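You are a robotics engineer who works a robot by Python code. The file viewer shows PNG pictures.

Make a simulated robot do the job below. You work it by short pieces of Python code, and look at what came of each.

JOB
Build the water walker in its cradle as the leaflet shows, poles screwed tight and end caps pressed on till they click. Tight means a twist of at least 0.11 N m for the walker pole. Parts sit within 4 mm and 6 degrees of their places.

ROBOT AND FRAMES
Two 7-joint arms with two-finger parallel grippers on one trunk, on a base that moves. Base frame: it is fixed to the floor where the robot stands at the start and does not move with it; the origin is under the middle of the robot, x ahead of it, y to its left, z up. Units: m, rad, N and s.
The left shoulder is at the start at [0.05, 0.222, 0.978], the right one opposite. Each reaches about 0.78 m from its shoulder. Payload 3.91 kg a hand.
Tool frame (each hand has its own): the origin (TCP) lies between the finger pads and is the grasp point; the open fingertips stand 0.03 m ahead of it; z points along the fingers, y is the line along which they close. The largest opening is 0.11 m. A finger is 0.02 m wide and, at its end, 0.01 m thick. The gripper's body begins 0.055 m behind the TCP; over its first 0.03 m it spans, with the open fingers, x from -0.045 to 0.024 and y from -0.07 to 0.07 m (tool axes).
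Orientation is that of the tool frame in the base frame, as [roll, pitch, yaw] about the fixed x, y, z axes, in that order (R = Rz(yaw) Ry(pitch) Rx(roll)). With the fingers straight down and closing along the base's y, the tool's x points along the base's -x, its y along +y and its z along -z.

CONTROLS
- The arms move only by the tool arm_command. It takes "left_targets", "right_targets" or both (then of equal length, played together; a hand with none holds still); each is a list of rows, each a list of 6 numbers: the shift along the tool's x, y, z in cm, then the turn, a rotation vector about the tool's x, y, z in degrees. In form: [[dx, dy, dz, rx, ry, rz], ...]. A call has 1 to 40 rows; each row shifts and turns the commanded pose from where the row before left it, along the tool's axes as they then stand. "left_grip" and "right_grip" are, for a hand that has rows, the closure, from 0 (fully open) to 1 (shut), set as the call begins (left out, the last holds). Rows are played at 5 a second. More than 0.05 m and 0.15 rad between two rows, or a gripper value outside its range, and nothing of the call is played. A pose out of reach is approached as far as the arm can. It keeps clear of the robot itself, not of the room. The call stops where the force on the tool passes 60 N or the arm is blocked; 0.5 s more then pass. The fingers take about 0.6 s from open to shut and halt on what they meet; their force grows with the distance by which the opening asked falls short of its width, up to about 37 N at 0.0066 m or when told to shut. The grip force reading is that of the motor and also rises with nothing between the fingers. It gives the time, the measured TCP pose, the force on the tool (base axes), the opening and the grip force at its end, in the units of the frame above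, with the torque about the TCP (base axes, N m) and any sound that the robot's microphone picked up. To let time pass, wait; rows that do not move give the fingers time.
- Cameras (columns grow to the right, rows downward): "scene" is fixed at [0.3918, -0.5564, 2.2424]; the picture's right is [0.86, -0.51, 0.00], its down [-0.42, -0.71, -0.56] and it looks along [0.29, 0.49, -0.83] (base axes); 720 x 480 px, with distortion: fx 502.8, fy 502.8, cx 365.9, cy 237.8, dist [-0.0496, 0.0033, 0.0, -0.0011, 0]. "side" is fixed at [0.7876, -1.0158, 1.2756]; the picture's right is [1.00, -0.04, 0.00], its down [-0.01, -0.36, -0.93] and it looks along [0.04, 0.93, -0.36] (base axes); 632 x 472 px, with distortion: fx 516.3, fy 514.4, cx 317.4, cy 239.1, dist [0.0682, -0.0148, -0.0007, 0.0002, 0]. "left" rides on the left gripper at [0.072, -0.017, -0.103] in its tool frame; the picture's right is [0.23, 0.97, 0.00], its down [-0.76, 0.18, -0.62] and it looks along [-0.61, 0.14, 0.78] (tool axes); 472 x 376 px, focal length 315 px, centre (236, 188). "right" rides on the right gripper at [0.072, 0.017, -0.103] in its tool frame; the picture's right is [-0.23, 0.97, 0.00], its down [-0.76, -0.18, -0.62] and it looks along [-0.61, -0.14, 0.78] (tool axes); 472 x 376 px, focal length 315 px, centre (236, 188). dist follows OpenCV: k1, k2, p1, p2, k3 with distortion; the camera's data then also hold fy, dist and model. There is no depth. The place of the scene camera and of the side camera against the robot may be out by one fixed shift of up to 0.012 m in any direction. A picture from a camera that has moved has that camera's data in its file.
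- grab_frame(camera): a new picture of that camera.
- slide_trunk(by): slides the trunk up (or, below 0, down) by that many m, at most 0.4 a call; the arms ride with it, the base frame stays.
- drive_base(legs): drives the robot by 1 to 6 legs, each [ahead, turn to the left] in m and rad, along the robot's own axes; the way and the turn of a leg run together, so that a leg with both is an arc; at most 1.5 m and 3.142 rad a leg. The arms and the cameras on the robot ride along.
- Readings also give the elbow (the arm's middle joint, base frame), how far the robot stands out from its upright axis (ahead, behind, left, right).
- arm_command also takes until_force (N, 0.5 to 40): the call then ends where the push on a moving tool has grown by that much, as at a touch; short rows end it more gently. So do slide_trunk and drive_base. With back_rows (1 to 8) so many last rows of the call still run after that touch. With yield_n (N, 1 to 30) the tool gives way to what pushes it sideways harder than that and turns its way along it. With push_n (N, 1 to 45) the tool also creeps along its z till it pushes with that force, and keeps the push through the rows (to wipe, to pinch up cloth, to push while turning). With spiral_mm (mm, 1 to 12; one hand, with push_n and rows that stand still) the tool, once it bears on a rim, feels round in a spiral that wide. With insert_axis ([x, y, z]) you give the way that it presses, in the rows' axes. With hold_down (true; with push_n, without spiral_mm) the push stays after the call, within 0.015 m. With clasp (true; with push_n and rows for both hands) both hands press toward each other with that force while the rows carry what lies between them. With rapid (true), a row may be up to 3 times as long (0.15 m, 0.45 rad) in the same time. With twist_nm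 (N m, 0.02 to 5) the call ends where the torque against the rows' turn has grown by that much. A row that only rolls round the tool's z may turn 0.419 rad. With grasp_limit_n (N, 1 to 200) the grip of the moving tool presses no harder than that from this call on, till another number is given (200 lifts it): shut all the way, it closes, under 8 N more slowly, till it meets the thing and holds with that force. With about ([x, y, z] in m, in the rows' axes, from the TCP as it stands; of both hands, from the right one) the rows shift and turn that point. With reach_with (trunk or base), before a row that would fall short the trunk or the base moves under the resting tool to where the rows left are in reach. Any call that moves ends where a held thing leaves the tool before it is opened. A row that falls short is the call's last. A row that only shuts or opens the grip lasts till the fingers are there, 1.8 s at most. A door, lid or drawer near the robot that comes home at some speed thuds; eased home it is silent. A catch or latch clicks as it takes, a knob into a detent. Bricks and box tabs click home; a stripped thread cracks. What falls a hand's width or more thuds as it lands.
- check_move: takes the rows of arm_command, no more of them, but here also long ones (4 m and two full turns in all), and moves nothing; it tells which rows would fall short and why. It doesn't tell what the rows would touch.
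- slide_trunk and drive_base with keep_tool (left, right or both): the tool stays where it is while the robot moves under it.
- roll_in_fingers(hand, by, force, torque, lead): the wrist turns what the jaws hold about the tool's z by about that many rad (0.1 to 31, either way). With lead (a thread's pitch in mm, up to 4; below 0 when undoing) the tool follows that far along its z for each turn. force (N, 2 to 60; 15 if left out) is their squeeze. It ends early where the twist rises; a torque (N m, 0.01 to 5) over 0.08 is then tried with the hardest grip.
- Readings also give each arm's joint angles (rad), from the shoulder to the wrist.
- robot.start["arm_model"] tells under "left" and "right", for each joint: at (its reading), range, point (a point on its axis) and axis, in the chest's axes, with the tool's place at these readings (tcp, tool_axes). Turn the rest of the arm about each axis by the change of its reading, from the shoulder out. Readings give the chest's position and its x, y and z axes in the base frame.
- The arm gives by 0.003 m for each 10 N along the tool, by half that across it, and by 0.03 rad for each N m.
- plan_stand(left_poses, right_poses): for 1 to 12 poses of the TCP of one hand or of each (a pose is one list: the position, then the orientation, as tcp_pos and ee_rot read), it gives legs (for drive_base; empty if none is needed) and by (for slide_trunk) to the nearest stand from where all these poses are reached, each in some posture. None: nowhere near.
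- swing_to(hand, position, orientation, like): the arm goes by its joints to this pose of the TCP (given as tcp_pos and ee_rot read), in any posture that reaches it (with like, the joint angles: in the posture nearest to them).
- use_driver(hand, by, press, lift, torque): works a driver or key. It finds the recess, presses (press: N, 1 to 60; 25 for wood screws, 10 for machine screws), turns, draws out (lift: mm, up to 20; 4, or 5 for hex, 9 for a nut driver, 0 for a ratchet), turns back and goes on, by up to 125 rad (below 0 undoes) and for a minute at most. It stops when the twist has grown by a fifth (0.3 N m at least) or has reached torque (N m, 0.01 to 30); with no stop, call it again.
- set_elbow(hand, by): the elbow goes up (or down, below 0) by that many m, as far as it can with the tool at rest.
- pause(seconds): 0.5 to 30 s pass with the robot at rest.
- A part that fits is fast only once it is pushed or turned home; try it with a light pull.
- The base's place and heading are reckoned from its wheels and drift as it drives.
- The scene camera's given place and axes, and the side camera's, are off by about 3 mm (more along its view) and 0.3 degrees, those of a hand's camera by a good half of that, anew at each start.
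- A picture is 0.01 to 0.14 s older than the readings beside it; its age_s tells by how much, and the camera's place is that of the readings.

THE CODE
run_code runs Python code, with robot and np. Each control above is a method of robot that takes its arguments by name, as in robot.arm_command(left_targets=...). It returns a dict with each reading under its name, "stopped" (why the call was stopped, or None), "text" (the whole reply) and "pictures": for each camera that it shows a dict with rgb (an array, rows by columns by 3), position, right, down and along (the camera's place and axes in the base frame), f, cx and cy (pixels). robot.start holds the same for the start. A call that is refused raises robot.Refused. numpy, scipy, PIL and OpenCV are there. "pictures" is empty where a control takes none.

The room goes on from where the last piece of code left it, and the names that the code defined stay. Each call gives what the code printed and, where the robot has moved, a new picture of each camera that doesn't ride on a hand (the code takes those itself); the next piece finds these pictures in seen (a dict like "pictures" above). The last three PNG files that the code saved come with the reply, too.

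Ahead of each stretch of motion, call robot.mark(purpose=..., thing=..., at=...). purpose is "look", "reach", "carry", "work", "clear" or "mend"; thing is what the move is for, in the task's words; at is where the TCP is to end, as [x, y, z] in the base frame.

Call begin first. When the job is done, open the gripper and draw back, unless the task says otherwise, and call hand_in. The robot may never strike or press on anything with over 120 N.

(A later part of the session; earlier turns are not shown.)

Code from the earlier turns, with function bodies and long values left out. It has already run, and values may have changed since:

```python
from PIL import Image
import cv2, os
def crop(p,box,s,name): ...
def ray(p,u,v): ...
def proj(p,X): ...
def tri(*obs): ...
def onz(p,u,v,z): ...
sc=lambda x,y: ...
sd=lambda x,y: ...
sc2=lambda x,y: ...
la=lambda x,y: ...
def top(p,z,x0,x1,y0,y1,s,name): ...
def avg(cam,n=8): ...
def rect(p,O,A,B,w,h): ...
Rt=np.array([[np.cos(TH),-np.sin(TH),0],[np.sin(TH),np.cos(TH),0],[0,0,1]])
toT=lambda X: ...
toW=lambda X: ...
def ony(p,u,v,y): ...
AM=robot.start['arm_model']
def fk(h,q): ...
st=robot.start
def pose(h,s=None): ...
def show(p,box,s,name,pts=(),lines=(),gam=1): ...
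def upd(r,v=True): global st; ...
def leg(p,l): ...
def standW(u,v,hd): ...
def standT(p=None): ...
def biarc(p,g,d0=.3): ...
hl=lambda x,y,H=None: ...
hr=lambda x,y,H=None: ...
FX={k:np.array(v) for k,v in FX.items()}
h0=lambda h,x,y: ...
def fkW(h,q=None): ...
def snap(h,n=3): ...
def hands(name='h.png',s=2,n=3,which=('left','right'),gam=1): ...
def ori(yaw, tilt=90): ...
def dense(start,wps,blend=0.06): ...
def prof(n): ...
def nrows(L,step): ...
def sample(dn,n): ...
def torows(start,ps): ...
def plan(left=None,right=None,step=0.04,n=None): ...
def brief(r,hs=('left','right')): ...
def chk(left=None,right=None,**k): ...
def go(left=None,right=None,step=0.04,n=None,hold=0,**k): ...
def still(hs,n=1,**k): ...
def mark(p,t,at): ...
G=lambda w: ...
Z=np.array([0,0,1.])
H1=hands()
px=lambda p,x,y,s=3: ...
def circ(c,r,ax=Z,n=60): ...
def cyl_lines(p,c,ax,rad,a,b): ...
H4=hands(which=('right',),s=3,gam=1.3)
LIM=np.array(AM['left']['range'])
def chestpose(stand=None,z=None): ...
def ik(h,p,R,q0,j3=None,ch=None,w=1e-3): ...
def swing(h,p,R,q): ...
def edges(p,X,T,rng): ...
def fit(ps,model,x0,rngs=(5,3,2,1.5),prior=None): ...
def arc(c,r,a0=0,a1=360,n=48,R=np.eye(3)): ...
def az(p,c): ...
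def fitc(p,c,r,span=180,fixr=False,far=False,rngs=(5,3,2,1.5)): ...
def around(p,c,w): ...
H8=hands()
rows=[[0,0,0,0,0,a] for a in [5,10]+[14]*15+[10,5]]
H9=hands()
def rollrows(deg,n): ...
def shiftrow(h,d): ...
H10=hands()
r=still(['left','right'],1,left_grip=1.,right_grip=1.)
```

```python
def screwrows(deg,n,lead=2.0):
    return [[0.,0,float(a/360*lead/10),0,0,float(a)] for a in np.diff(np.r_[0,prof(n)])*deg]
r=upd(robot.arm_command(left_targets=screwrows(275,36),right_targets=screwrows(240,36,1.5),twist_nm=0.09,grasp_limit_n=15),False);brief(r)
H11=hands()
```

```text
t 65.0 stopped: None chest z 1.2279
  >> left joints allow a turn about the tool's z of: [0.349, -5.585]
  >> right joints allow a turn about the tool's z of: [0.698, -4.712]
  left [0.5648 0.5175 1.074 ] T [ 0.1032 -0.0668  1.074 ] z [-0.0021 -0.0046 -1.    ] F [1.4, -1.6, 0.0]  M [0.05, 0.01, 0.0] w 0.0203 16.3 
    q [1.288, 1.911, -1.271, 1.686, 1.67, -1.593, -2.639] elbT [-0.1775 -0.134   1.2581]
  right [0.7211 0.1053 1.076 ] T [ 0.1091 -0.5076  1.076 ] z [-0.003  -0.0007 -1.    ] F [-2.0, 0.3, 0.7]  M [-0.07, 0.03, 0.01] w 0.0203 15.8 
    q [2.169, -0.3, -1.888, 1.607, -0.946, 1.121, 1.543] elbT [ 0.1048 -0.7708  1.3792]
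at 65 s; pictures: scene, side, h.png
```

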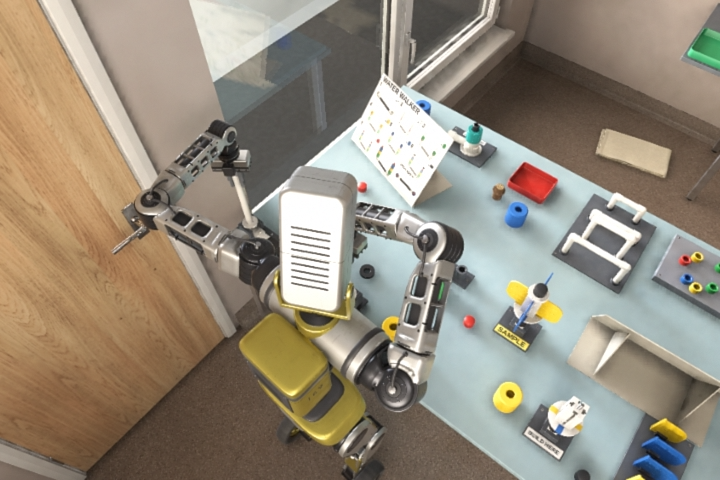

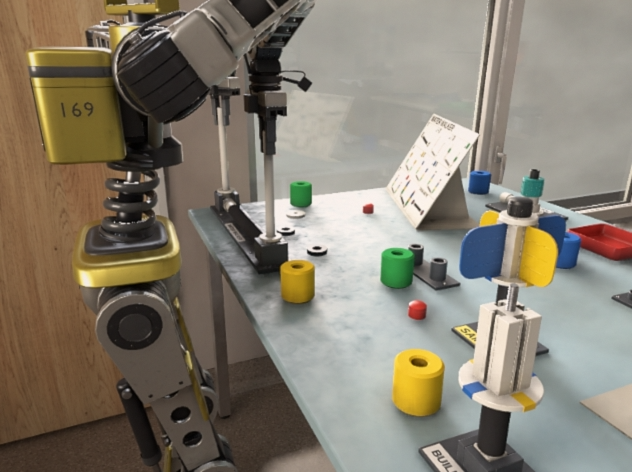

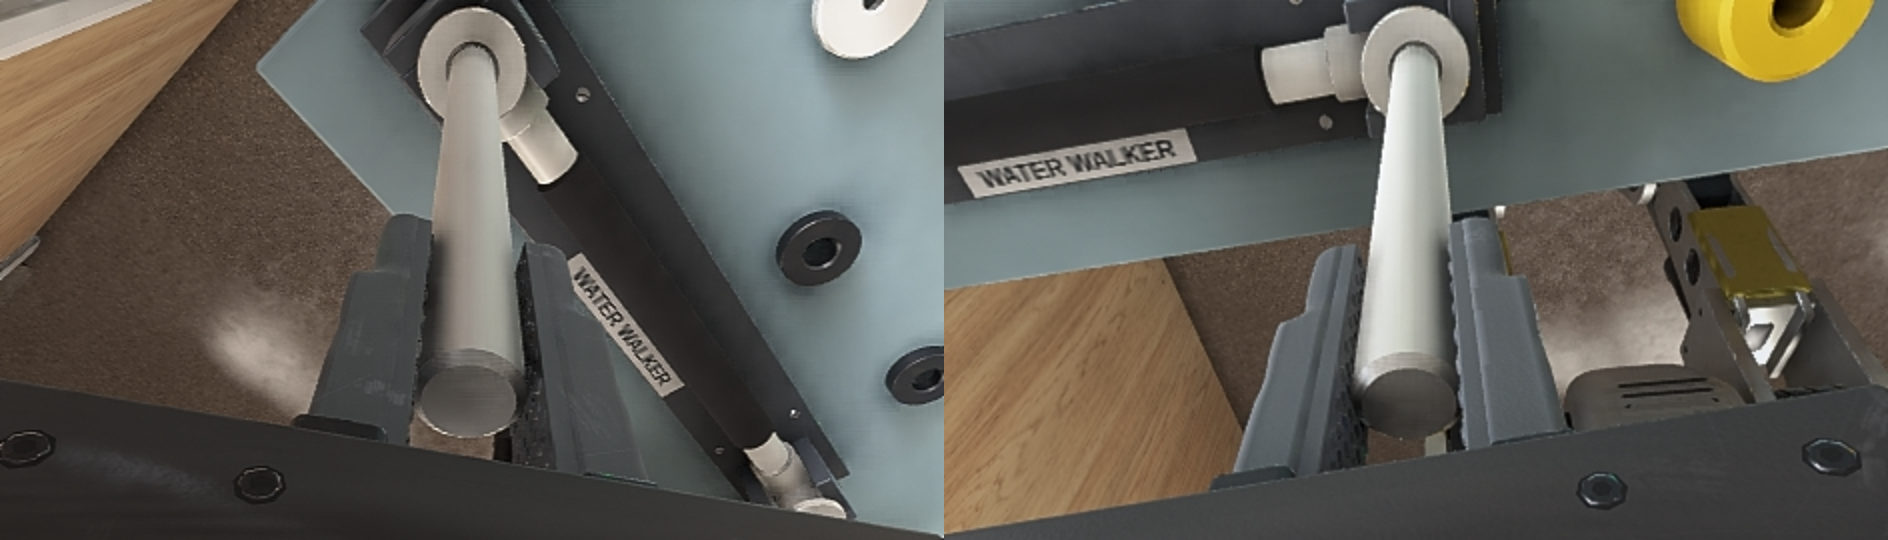

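```python
def stroke(dl,dr):
    r=upd(robot.arm_command(left_targets=[[0]*6]+rollrows(-dl,15),right_targets=[[0]*6]+rollrows(-dr,15),left_grip=G(.034),right_grip=G(.034)),False);assert not r['stopped'],r['text']
    r=still(['left','right'],1,left_grip=1.,right_grip=1.)
    r=upd(robot.arm_command(left_targets=screwrows(275,36,1.8),right_targets=screwrows(255,36,1.8),twist_nm=0.09),False);brief(r);return r
r=stroke(275,245);H11=hands()
```

```text
t 70.1 stopped: None chest z 1.2282
  >> left joints allow a turn about the tool's z of: [5.061, -0.873]
  >> right joints allow a turn about the tool's z of: [5.061, -0.349]
  left [0.5641 0.5161 1.0759] T [ 0.102  -0.0679  1.0759] z [-0.0016 -0.001  -1.    ] F [-0.8, 0.2, 0.2] [-0.14, -0.41, -0.36] M [0.01, -0.01, 0.01] w 0.0202 14.3 
    q [1.143, 1.93, -1.18, 1.686, 1.716, -1.545, 2.155] elbT [-0.1801 -0.1367  1.2707]
  right [0.7209 0.1052 1.076 ] T [ 0.1088 -0.5076  1.076 ] z [-0.0026 -0.001  -1.    ] F [0.5, 0.8, 0.5] [0.21, 0.08, 0.15] M [-0.02, -0.03, -0.04] w 0.02 14.3 
    q [1.747, -0.234, -1.576, 1.607, -1.4, 1.518, -2.562] elbT [ 0.1524 -0.794   1.2781]
t 78.0 stopped: None chest z 1.228
  >> left joints allow a turn about the tool's z of: [0.349, -5.585]
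  >> right joints allow a turn about the tool's z of: [0.524, -4.887]
  left [0.5646 0.5153 1.075 ] T [ 0.1022 -0.0688  1.075 ] z [ 0.      0.0012 -1.    ] F [1.5, -2.0, -3.4]  M [0.09, -0.03, 0.01] w 0.0203 14.5 
    q [1.292, 1.913, -1.271, 1.693, 1.665, -1.595, -2.628] elbT [-0.1797 -0.1341  1.2567]
  right [0.7214 0.105  1.0752] T [ 0.1092 -0.508   1.0752] z [-0.0018 -0.0011 -1.    ] F [0.9, -3.5, 1.1]  M [0.01, -0.01, -0.03] w 0.0202 13.8 
    q [2.194, -0.307, -1.904, 1.609, -0.92, 1.1, 1.705] elbT [ 0.1022 -0.7679  1.3881]
at 78 s; pictures: scene, side, h.png
```

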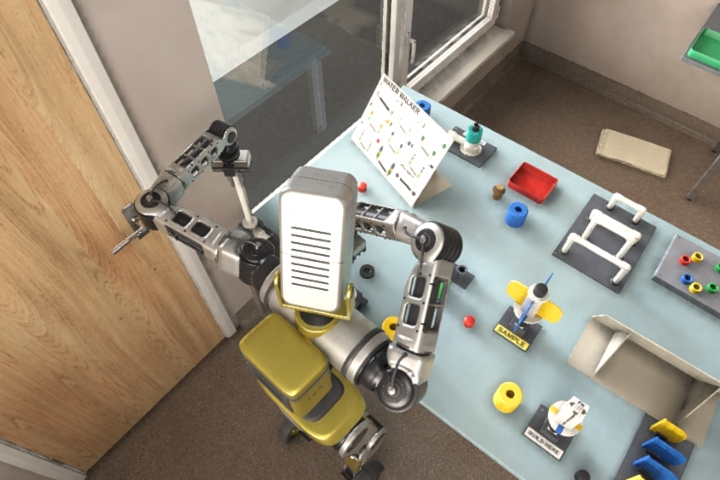

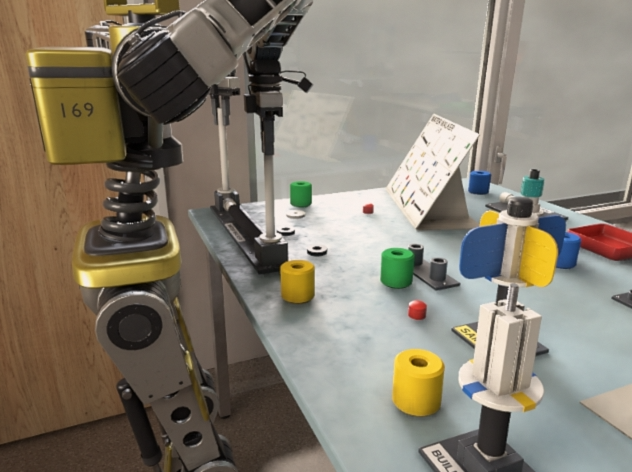

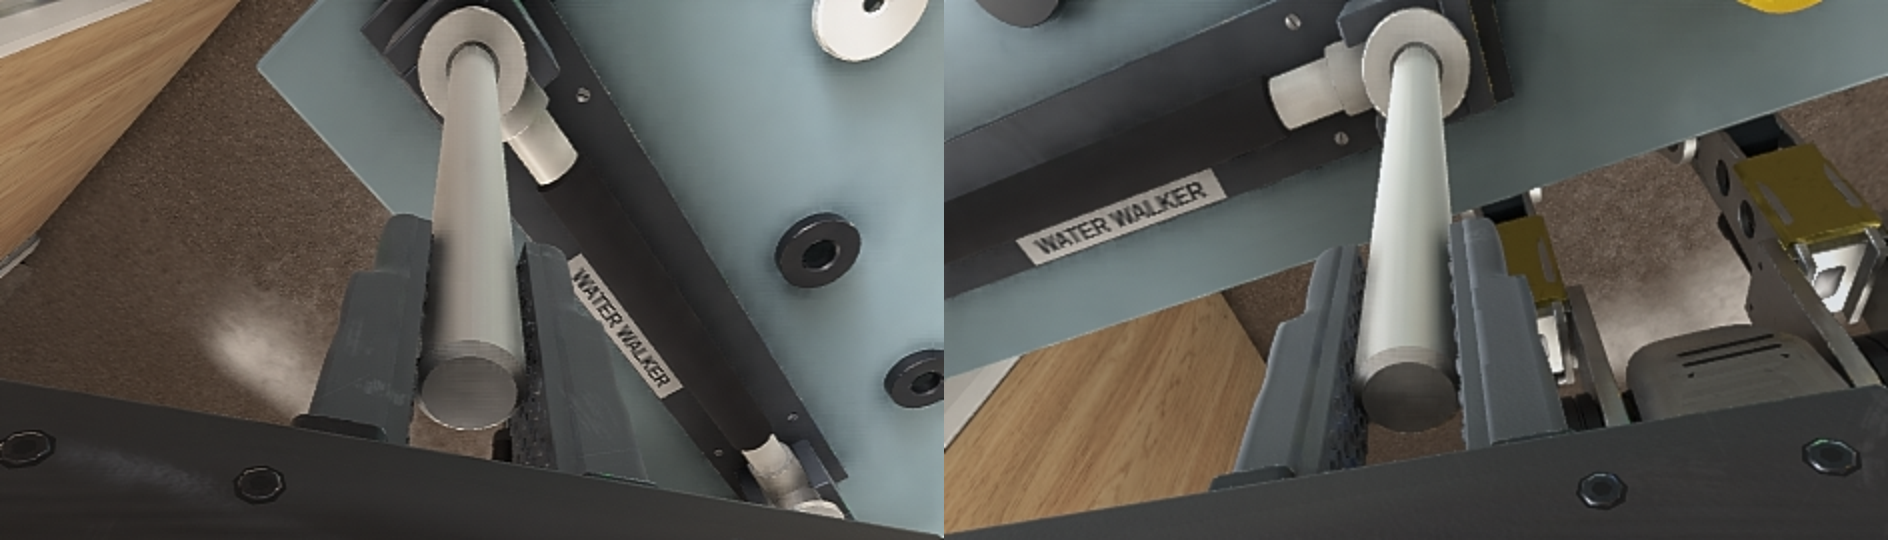

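```python
def topz(p):
    t,R=p['tcp'],p['R'];a=np.degrees(np.arctan2(CAMy(p),.072))+180
    x,e=fit([p],lambda x,p:arc(t+R@[0,x[1],x[0]],.0087,a-70,a+70,30,R),[-.015,0],(5,3,2))
    return round(t[2]-x[0],4)
CAMy=lambda p:(p['R'].T@(p['position']-p['tcp']))[1]
print([[topz(H[h]) for H in(H8,H9,H10,H11)] for h in('left','right')])
r=stroke(275,255);H12=hands();print([topz(H12[h]) for h in H12])
```

```text
[[np.float64(1.0926), np.float64(1.0912), np.float64(1.0932), np.float64(1.0915)], [np.float64(1.0933), np.float64(1.0936), np.float64(1.0942), np.float64(1.0914)]]
t 83.9 stopped: None chest z 1.2269
  >> left joints allow a turn about the tool's z of: [5.061, -0.873]
  >> right joints allow a turn about the tool's z of: [5.061, -0.349]
  left [0.5624 0.5165 1.0768] T [ 0.1006 -0.0669  1.0768] z [ 0.0016  0.001  -1.    ] F [-0.5, 0.3, 2.2] [0.0, -0.22, 0.17] M [0.03, 0.0, -0.03] w 0.0205 14.7 
    q [1.127, 1.934, -1.168, 1.686, 1.721, -1.538, 2.155] elbT [-0.1794 -0.1411  1.2769]
  right [0.7207 0.1052 1.0754] T [ 0.1087 -0.5076  1.0754] z [ 0.0006  0.001  -1.    ] F [0.9, 0.8, -0.4] [-0.04, -0.11, 0.31] M [-0.02, -0.02, -0.01] w 0.0202 14.1 
    q [1.745, -0.234, -1.574, 1.609, -1.403, 1.522, -2.56] elbT [ 0.1554 -0.791   1.2759]
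t 90.2 stopped: stopped in row 29 (left hand): the torque grew by the amount asked; the commanded pose is now the measured one chest z 1.2282
  >> left joints allow a turn about the tool's z of: [1.396, -4.538]
  >> right joints allow a turn about the tool's z of: [1.571, -3.84]
  >> stopped in row 29 (left hand): the torque grew by the amount asked; the commanded pose is now the measured one
  left [0.565  0.516  1.0755] T [ 0.1028 -0.0683  1.0755] z [ 0.0014  0.0007 -1.    ] F [0.1, 0.5, 0.3]  M [0.02, 0.0, -0.09] w 0.0204 13.9 
    q [1.236, 1.922, -1.237, 1.691, 1.686, -1.573, -1.63] elbT [-0.1765 -0.1375  1.2593]
  right [0.7204 0.1058 1.0754] T [ 0.1086 -0.5069  1.0754] z [-0.0005  0.0002 -1.    ] F [-0.3, -0.3, 0.0]  M [0.02, 0.04, 0.0] w 0.0202 13.7 
    q [2.047, -0.267, -1.799, 1.611, -1.098, 1.227, 0.867] elbT [ 0.1268 -0.784   1.353 ]
[np.float64(1.0897), np.float64(1.0908)]
at 90 s; pictures: scene, side, h.png
```

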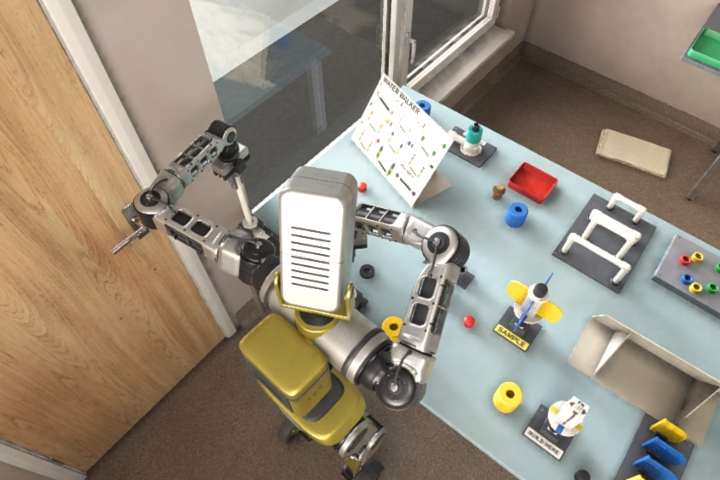

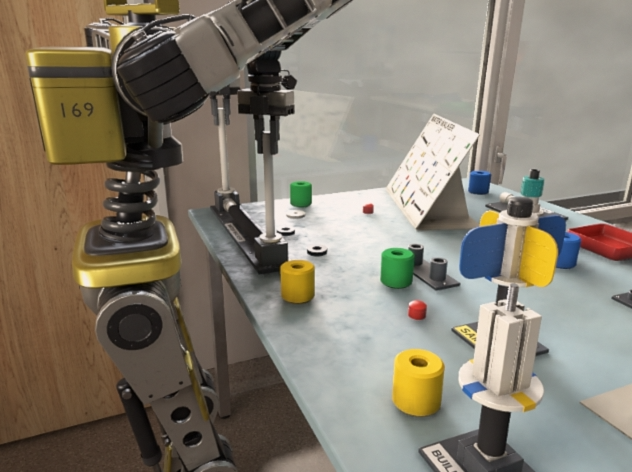

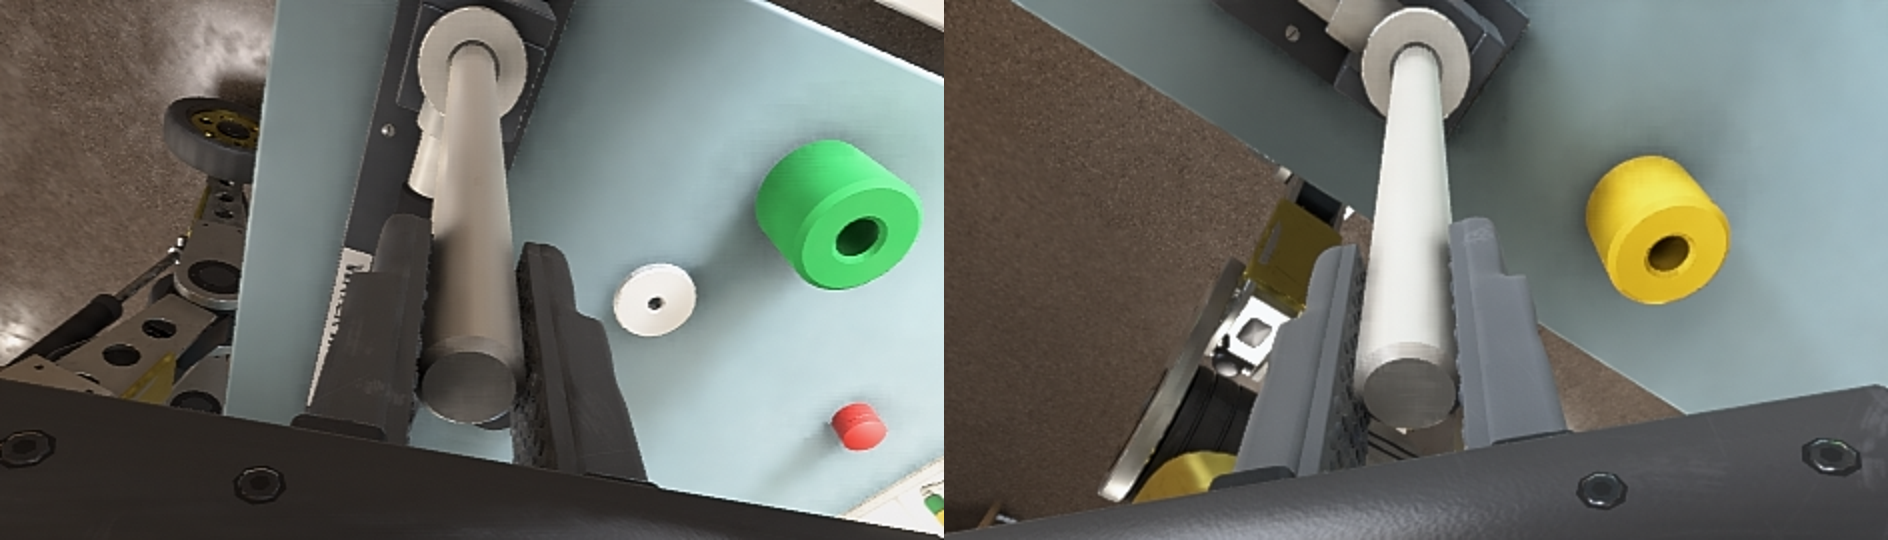

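```python
mark('work','walker pole',pose('left')[0])
r=upd(robot.arm_command(left_targets=[[0,0,0,0,0,1.5]]*6+[[0]*6]*2,twist_nm=0.35,grasp_limit_n=25),False);brief(r,['left'])
```

```text
t 91.8 stopped: None chest z 1.2282
  >> left joints allow a turn about the tool's z of: [1.222, -4.712]
  left [0.5645 0.5155 1.0754] T [ 0.1022 -0.0686  1.0754] z [ 0.0031  0.0021 -1.    ] F [1.4, 3.0, -0.4] [1.44, 2.41, 0.32] M [-0.04, 0.01, 0.16] w 0.0201 21.8 
    q [1.236, 1.925, -1.237, 1.696, 1.686, -1.569, -1.778] elbT [-0.1814 -0.1365  1.2638]
at 92 s; pictures: scene, side
```

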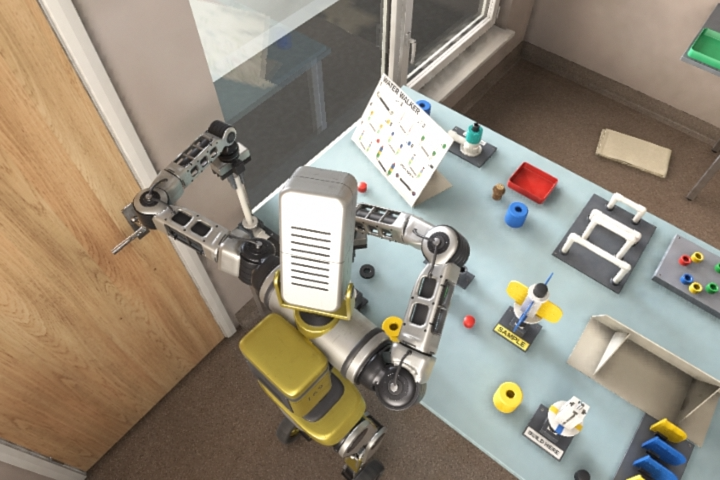

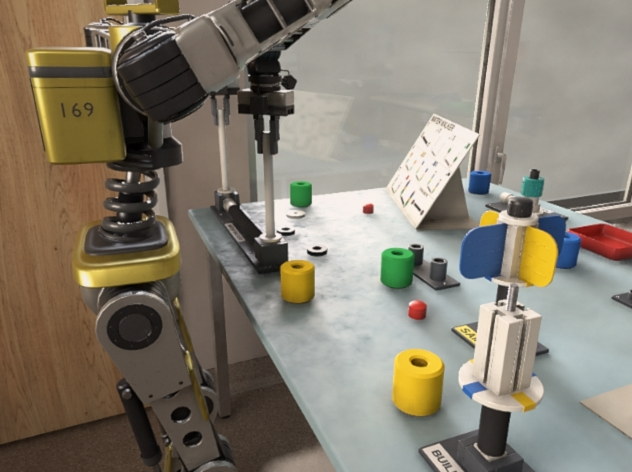

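```python
r=upd(robot.arm_command(left_targets=[[0,0,0,0,0,1.5]]*3+[[0]*6],twist_nm=0.2),False);brief(r,['left'])
r=upd(robot.arm_command(right_targets=screwrows(60,10,1.8),twist_nm=0.09),False);brief(r)
```

```text
t 92.7 stopped: None chest z 1.2282
  >> left joints allow a turn about the tool's z of: [1.047, -4.887]
  left [0.5628 0.5152 1.0748] T [ 0.1005 -0.0683  1.0748] z [ 0.0045  0.0011 -1.    ] F [1.0, 2.1, -0.4]  M [0.0, -0.02, 0.18] w 0.0202 22.1 
    q [1.234, 1.925, -1.237, 1.696, 1.688, -1.569, -1.859] elbT [-0.1814 -0.1365  1.2638]
t 95.4 stopped: None chest z 1.2282
  >> right joints allow a turn about the tool's z of: [0.524, -4.887]
  left [0.5629 0.5155 1.0748] T [ 0.1007 -0.068   1.0748] z [ 0.0025  0.0006 -1.    ] F [1.9, 1.0, 0.4]  M [-0.02, -0.03, 0.09] w 0.0201 21.1 
    q [1.234, 1.923, -1.237, 1.695, 1.688, -1.571, -1.861] elbT [-0.1814 -0.1365  1.2638]
  right [0.7202 0.106  1.0753] T [ 0.1085 -0.5066  1.0753] z [ 0.0008  0.0017 -1.    ] F [-1.3, -0.2, -0.3]  M [0.0, -0.02, -0.02] w 0.0202 13.7 
    q [2.192, -0.307, -1.901, 1.611, -0.925, 1.101, 1.829] elbT [ 0.1045 -0.772   1.3828]
at 95 s; pictures: scene, side
```

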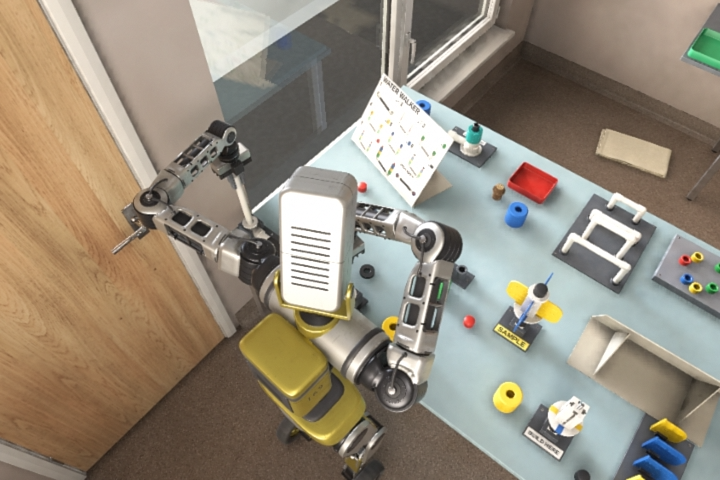

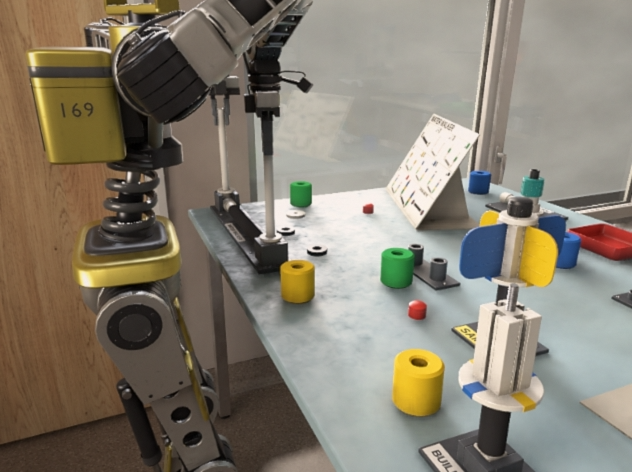

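```python
mark('work','walker pole',pose('right')[0])
r=upd(robot.arm_command(right_targets=[[0]*6]+rollrows(-140,9),right_grip=G(.034)),False);assert not r['stopped'],r['text']
r=still(['right'],1,right_grip=1.)
r=upd(robot.arm_command(right_targets=screwrows(130,24,1.5),twist_nm=0.09),False);brief(r,['right'])
```

```text
t 99.8 stopped: None chest z 1.2281
  >> right joints allow a turn about the tool's z of: [2.967, -2.443]
  right [0.721  0.1049 1.078 ] T [ 0.1088 -0.508   1.078 ] z [-0.      0.0019 -1.    ] F [0.5, -0.8, 3.3] [-0.01, -0.17, 0.14] M [0.0, 0.0, 0.01] w 0.0204 13.6 
    q [1.894, -0.237, -1.681, 1.613, -1.26, 1.377, -0.466] elbT [ 0.1439 -0.7918  1.3158]
t 103.0 stopped: stopped in row 14 (right hand): the torque grew by the amount asked; the commanded pose is now the measured one chest z 1.2279
  >> right joints allow a turn about the tool's z of: [1.92, -3.665]
  >> stopped in row 14 (right hand): the torque grew by the amount asked; the commanded pose is now the measured one
  right [0.7206 0.1049 1.0775] T [ 0.1085 -0.5078  1.0775] z [ 0.0043  0.0044 -1.    ] F [-0.4, -0.2, 0.3]  M [0.03, -0.02, -0.08] w 0.0203 13.6 
    q [2.016, -0.255, -1.768, 1.618, -1.138, 1.26, 0.649] elbT [ 0.1335 -0.7861  1.3451]
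at 103 s; pictures: scene, side
```

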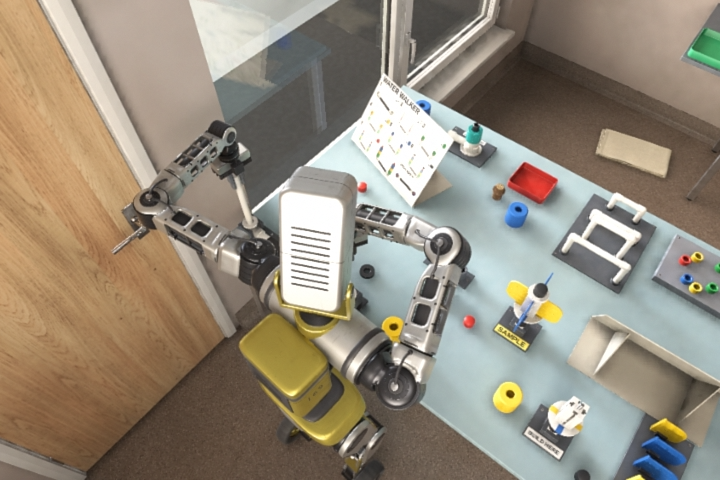

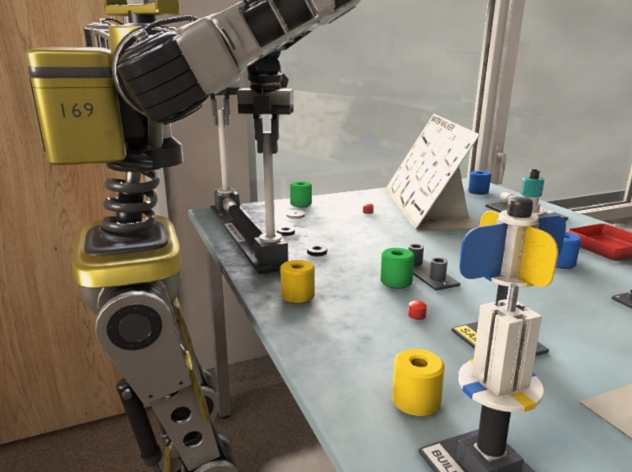

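```python
r=upd(robot.arm_command(right_targets=[[0,0,0,0,0,1.5]]*9+[[0]*6],twist_nm=0.38,grasp_limit_n=25),False);brief(r)
H13=hands()
```

```text
t 105.0 stopped: None chest z 1.228
  >> right joints allow a turn about the tool's z of: [1.745, -3.84]
  left [0.5629 0.5154 1.0748] T [ 0.1007 -0.0681  1.0748] z [ 0.0025  0.0006 -1.    ] F [0.7, 0.6, 0.4]  M [-0.05, -0.01, 0.1] w 0.0201 21.7 
    q [1.234, 1.923, -1.237, 1.695, 1.688, -1.571, -1.862] elbT [-0.1814 -0.1365  1.2638]
  right [0.7208 0.1054 1.0779] T [ 0.1088 -0.5074  1.0779] z [ 0.0035  0.0018 -1.    ] F [-1.5, -0.9, 0.9]  M [0.0, 0.0, 0.15] w 0.0201 21.4 
    q [2.042, -0.264, -1.787, 1.613, -1.108, 1.239, 0.864] elbT [ 0.1289 -0.7806  1.35  ]
at 105 s; pictures: scene, side, h.png
```

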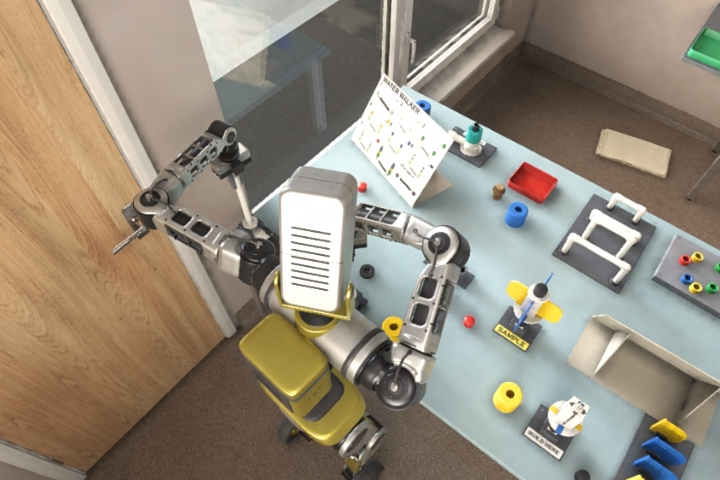

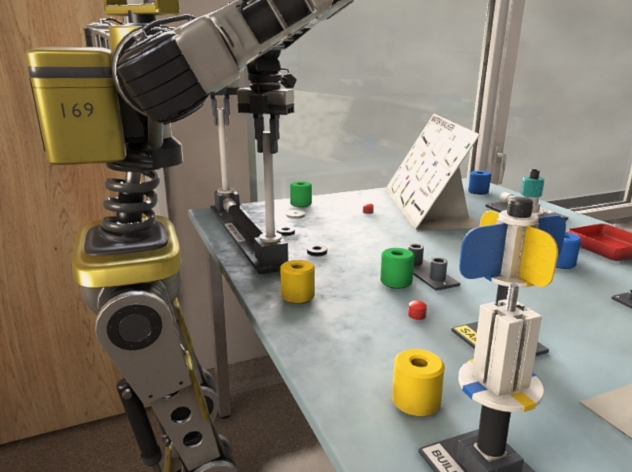

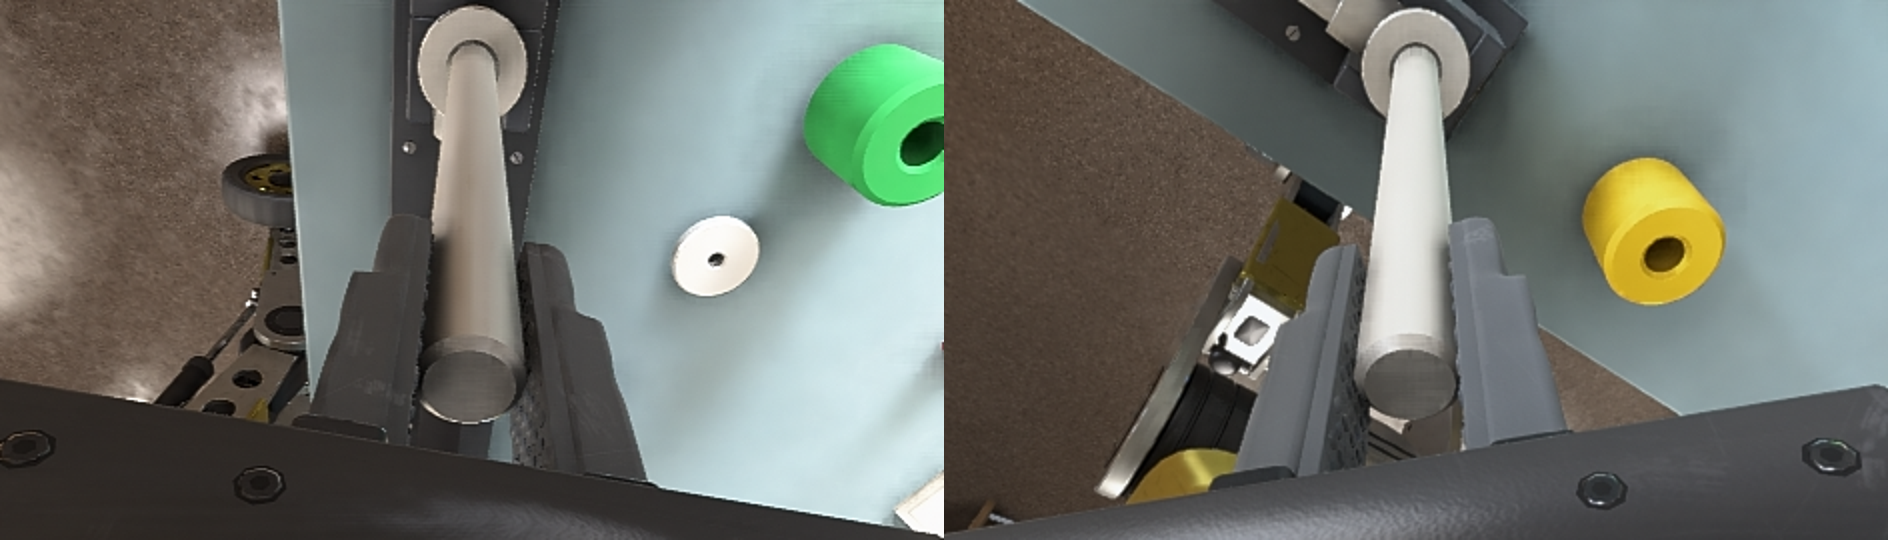

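```python
mark('work','walker poles',pose('right')[0])
r=upd(robot.arm_command(left_targets=[[0,0,0,0,0,1.0]]*4,right_targets=[[0,0,0,0,0,1.5]]*4,twist_nm=0.22),False);brief(r)
```

```text
t 106.6 stopped: None chest z 1.228
  >> left joints allow a turn about the tool's z of: [1.047, -4.887]
  >> right joints allow a turn about the tool's z of: [1.571, -4.014]
  left [0.5631 0.5156 1.0748] T [ 0.1009 -0.068   1.0748] z [ 0.0016  0.0003 -1.    ] F [0.2, -0.3, 0.2]  M [0.0, 0.0, 0.18] w 0.0201 21.5 
    q [1.234, 1.922, -1.236, 1.693, 1.688, -1.573, -1.925] elbT [-0.1789 -0.1363  1.2614]
  right [0.7207 0.1053 1.0775] T [ 0.1087 -0.5075  1.0775] z [ 0.0028  0.0019 -1.    ] F [1.0, 0.2, -0.3]  M [-0.01, 0.0, 0.2] w 0.02 21.1 
    q [2.054, -0.265, -1.796, 1.614, -1.096, 1.225, 0.962] elbT [ 0.127  -0.7822  1.3527]
at 107 s; pictures: scene, side
```

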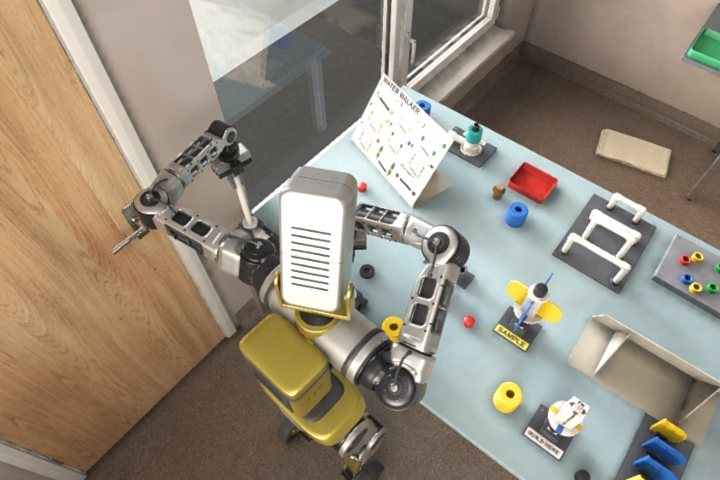

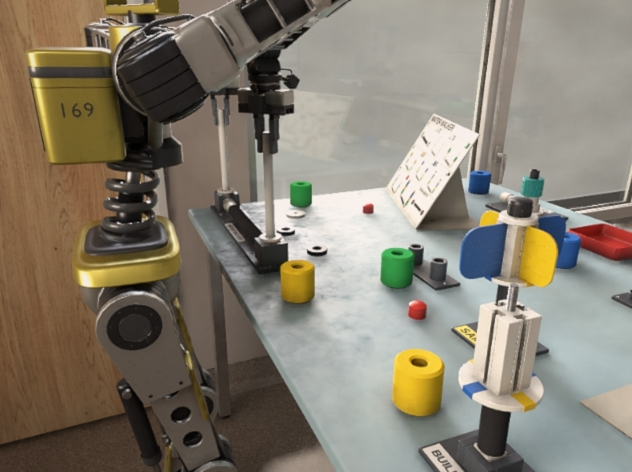

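```python
PL=np.array([.5638,.5157,1.089]);PR=np.array([.7208,.1053,1.089])
OB={}
print('g1',tri(hl(589,208,H1),hl(860,236,H12)))
print('g2',tri(hr(1389,209,H1),px(H4['right'],1141,196)))
print('y1',tri(hr(1789,36,H9 if 'right' in H9 else H11),hr(1667,253,H12)))
ims=[]
for n,p,uv in(('g1',H12['left'],hl(860,236,H12)),('g2',H4['right'],px(H4['right'],1141,196)),('y1',H12['right'],hr(1667,253,H12))):
    c=onz(*uv,.848);c,r1,e=fitc(p,c,.0145,rngs=(2,1.5));print(n,c,r1,e);OB[n]=c
    b=around(p,c-.02*Z,50)
    ims.append(np.vstack([show(p,b,5,None,lines=[circ(c,r1),circ(c,.032),circ(c-.003*Z,.035),circ(c-.063*Z,.035),circ(c-.003*Z,.0115)]),show(p,b,5,None)]))
Image.fromarray(np.hstack(ims)).save('a.png')
```

```text
g1 (array([0.7928, 0.589 , 0.8467]), [0.0003, 0.0003])
g2 (array([0.9984, 0.004 , 0.8476]), [0.0005, 0.0005])
y1 (array([ 0.7832, -0.067 ,  0.8379]), [0.0006, 0.0006])
g1 [0.792 0.589 0.848] 0.012680114207811117 0.40165991665468087
g2 [0.9978 0.0042 0.848 ] 0.013118488363935879 0.44437724296969694
y1 [ 0.7836 -0.0601  0.848 ] 0.011440308144538695 0.06870203491749444
at 107 s; pictures: a.png
```

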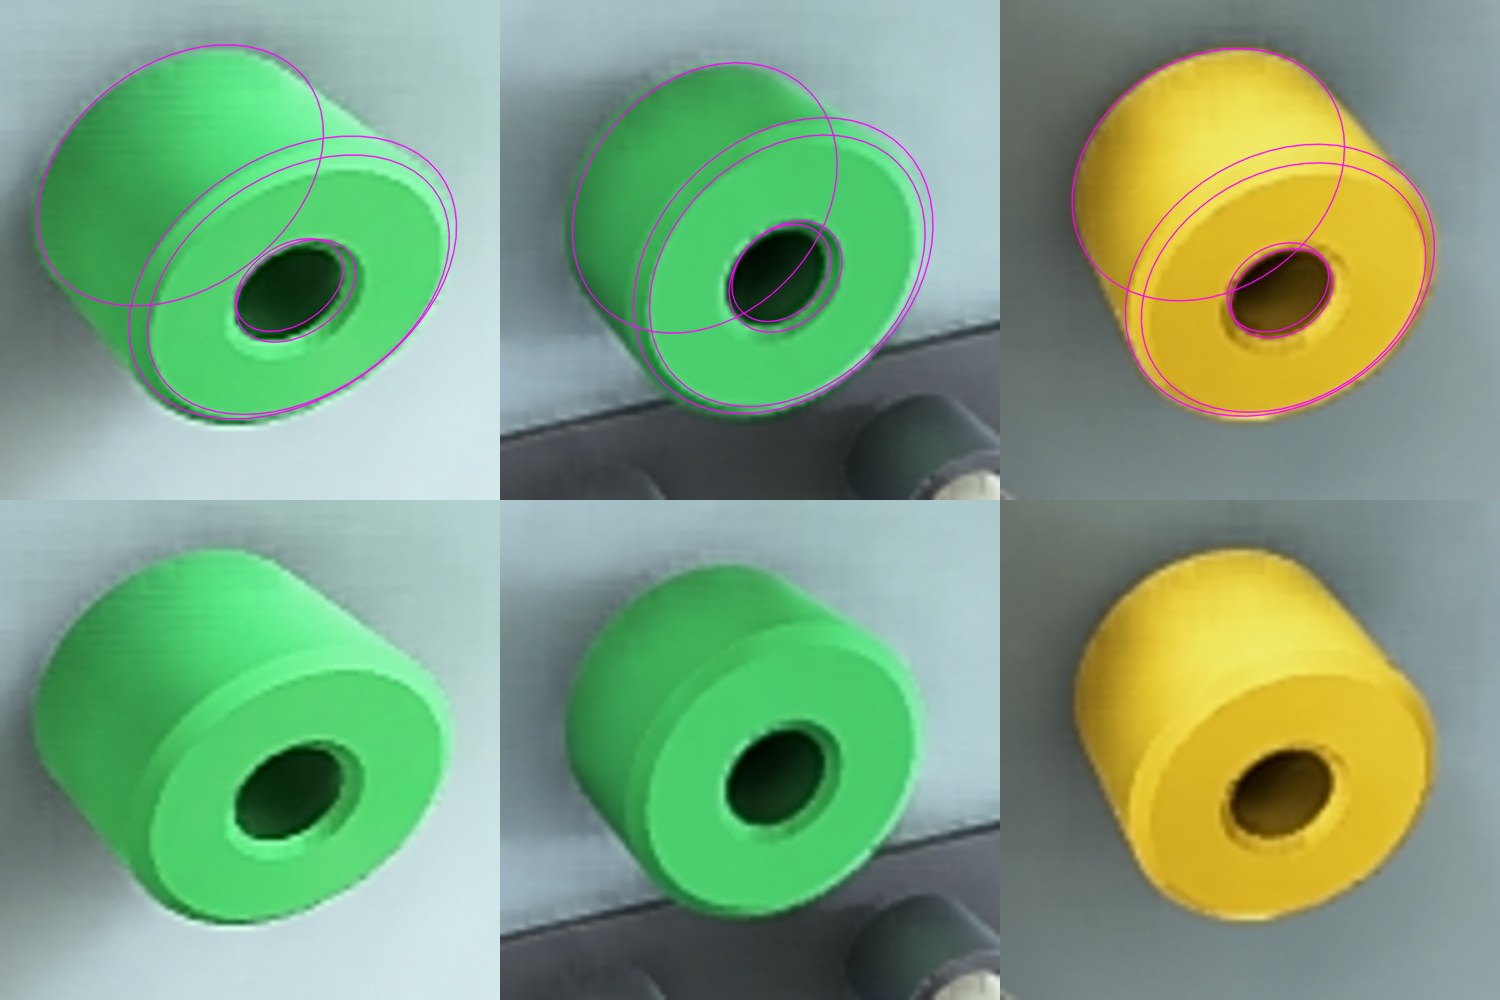

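```python
AMa={h:dict(p=np.array(AM[h]['point']),a=np.array(AM[h]['axis'])/np.linalg.norm(AM[h]['axis'],axis=1)[:,None],at=np.array(AM[h]['at']),tcp=np.array(AM[h]['tcp']),R=np.array(AM[h]['tool_axes']).T) for h in AM}
def fkJ(h,q):
    m=AMa[h];R=np.eye(3);t=np.zeros(3);pts=np.zeros((7,3));ax=np.zeros((7,3))
    for i in range(7):
        p=m['p'][i];pts[i]=R@p+t;ax[i]=R@m['a'][i];Ri=cv2.Rodrigues(m['a'][i]*(q[i]-m['at'][i]))[0];t=t+R@(p-Ri@p);R=R@Ri
    P_=R@m['tcp']+t
    return P_,R@m['R'],pts,np.vstack([np.cross(ax,P_-pts).T,ax.T])
def track(h,q,ps,ch):
    c,C=ch;q=np.array(q,float);out=[]
    for p,R in ps:
        pl=C.T@(p-c);Rl=C.T@R
        for it in range(25):
            a,B,pts,J=fkJ(h,q);e=np.r_[pl-a,.3*cv2.Rodrigues(Rl@B.T)[0].ravel()];J=J*np.r_[1,1,1,.3,.3,.3][:,None]
            if np.linalg.norm(e)<2e-4:break
            w=np.ones(7)
            for k in range(3):
                dq=w*(J.T@np.linalg.solve((J*w)@J.T+1e-5*np.eye(6),e));dq*=min(1,.06/np.abs(dq).max())
                bad=((q+dq<LIM[:,0]+.03)&(dq<0))|((q+dq>LIM[:,1]-.03)&(dq>0))
                if not bad.any():break
                w[bad]=0
            q=np.clip(q+dq,LIM[:,0],LIM[:,1])
        out.append((q.copy(),np.linalg.norm(e),c+pts@C.T,p,R))
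    return out
def top2(yaw,tilt=30):return ori(yaw,tilt)@np.diag([-1.,-1,1])
GP=np.array([[x,y,z,.012] for x in(-.035,.014) for y in(-.065,-.03,0,.03,.065) for z in(-.067,-.09)]+[[0,y,z,.012] for y in(-.06,.06) for z in(-.04,-.01,.02)]+[[.08,0,-.115,.028],[0,0,-.13,.04],[0,0,-.19,.05]])
def spheres(h,pts,p,R):
    s=[np.r_[pts[1]+(pts[3]-pts[1])*a,.06] for a in np.linspace(0,1,8)]+[np.r_[pts[3]+(pts[5]-pts[3])*a,.052] for a in np.linspace(0,1,8)]
    g=GP.copy();g[-3,1]=.02 if h=='right' else -.02
    return np.vstack([s,np.c_[p+g[:,:3]@R.T,g[:,3]]])
OBS={'PL':(PL,.011),'PR':(PR,.011),'rotor':(np.array([1.135,-.235,1.06]),.1),'build':(np.array([1.01,-.53,1.06]),.06),'cup1':(np.array([1.06,.09,.83]),.02),'cup2':(np.array([1.091,.005,.83]),.02)}
def clear(Sp,obs=None):
    d={}
    for n,(c,r) in (obs or OBS).items():
        dh=np.linalg.norm(Sp[:,:2]-c[:2],axis=1)-r;dz=Sp[:,2]-c[2]
        dd=np.hypot(np.maximum(dh,0),np.maximum(dz,0))-Sp[:,3];d[n+'.arm']=dd[:16].min();d[n+'.hand']=dd[16:].min()
    T=toT(Sp[:,:3]);d['wall']=(.09-T[:,1]-Sp[:,3]).min()
    du=np.maximum(0,np.maximum(-T[:,0],T[:,0]-1.085));dd=np.hypot(du,np.maximum(T[:,2]-.779,0))-Sp[:,3];d['table.arm']=dd[:16].min()
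    d['handle']=(np.linalg.norm(T-np.c_[np.clip(T[:,0],-.33,-.15),np.full(len(T),.05),np.full(len(T),1.03)],axis=1)-Sp[:,3]-.02).min()
    return d
def sim(h,segs,q=None,ch=None,obs=None,thr=.08):
    ch=ch or chestpose();q=st[h+'_joint angles'] if q is None else q
    a,B,_,_=fkJ(h,q);cur=(ch[0]+ch[1]@a,ch[1]@B)
    for name,w in segs:
        dn=dense(cur,w);n=nrows(dn[1][-1],.04);o=track(h,q,sample(dn,n*2),ch)
        cl=[clear(spheres(h,*x[2:]),obs) for x in o];mn={k:round(float(min(c[k] for c in cl)),3) for k in cl[0]}
        Q=np.array([q]+[x[0] for x in o]);q=o[-1][0];cur=o[-1][3:]
        print(h[0],name,'n',n,'err %.3f'%max(x[1] for x in o),'dq %.2f'%np.abs(np.diff(Q,axis=0)).max(),'q',q.round(2),'elb',toT(o[-1][2][3]).round(2),{k:v for k,v in mn.items() if v<thr})
    return q
OB['g1']=np.array([.7925,.589,.848]);OB['g2']=np.array([.9984,.004,.848]);OB['y1']=np.array([.7835,-.061,.848]);OB['y2']=FX['y2']+[.002,-.003,.001]
ZG=.818
at=lambda X,z:np.array([X[0],X[1],z])
dirT=lambda yaw:Rt@np.array([np.cos(np.radians(yaw)),np.sin(np.radians(yaw)),0])
def yawof(R):x=Rt.T@R[:,0];return np.degrees(np.arctan2(x[1],x[0]))
print([yawof(pose(h)[1]) for h in('left','right')])
ch=chestpose((-.31,-.643,-2.1),1.228-.11)
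for h in('left','right'):
    t,R=pose(h);print(sim(h,[('up',[(t+.07*Z,R)])]))
```

```text
[np.float64(79.63736057325016), np.float64(42.62428700779898)]
l up n 4 err 0.000 dq 0.05 q [ 1.26  1.89 -1.02  1.64  1.69 -1.82 -1.92] elb [-0.17 -0.14  1.26] {'PL.hand': 0.037, 'wall': 0.048}
[ 1.2638  1.8851 -1.0186  1.6354  1.6851 -1.8208 -1.9239]
r up n 4 err 0.000 dq 0.03 q [ 2.15 -0.23 -1.67  1.55 -1.    1.38  0.91] elb [ 0.11 -0.79  1.38] {'PR.hand': 0.037}
[ 2.1492 -0.2265 -1.6691  1.5505 -0.9952  1.3753  0.9098]
at 107 s; pictures: none, as the robot has not moved
```

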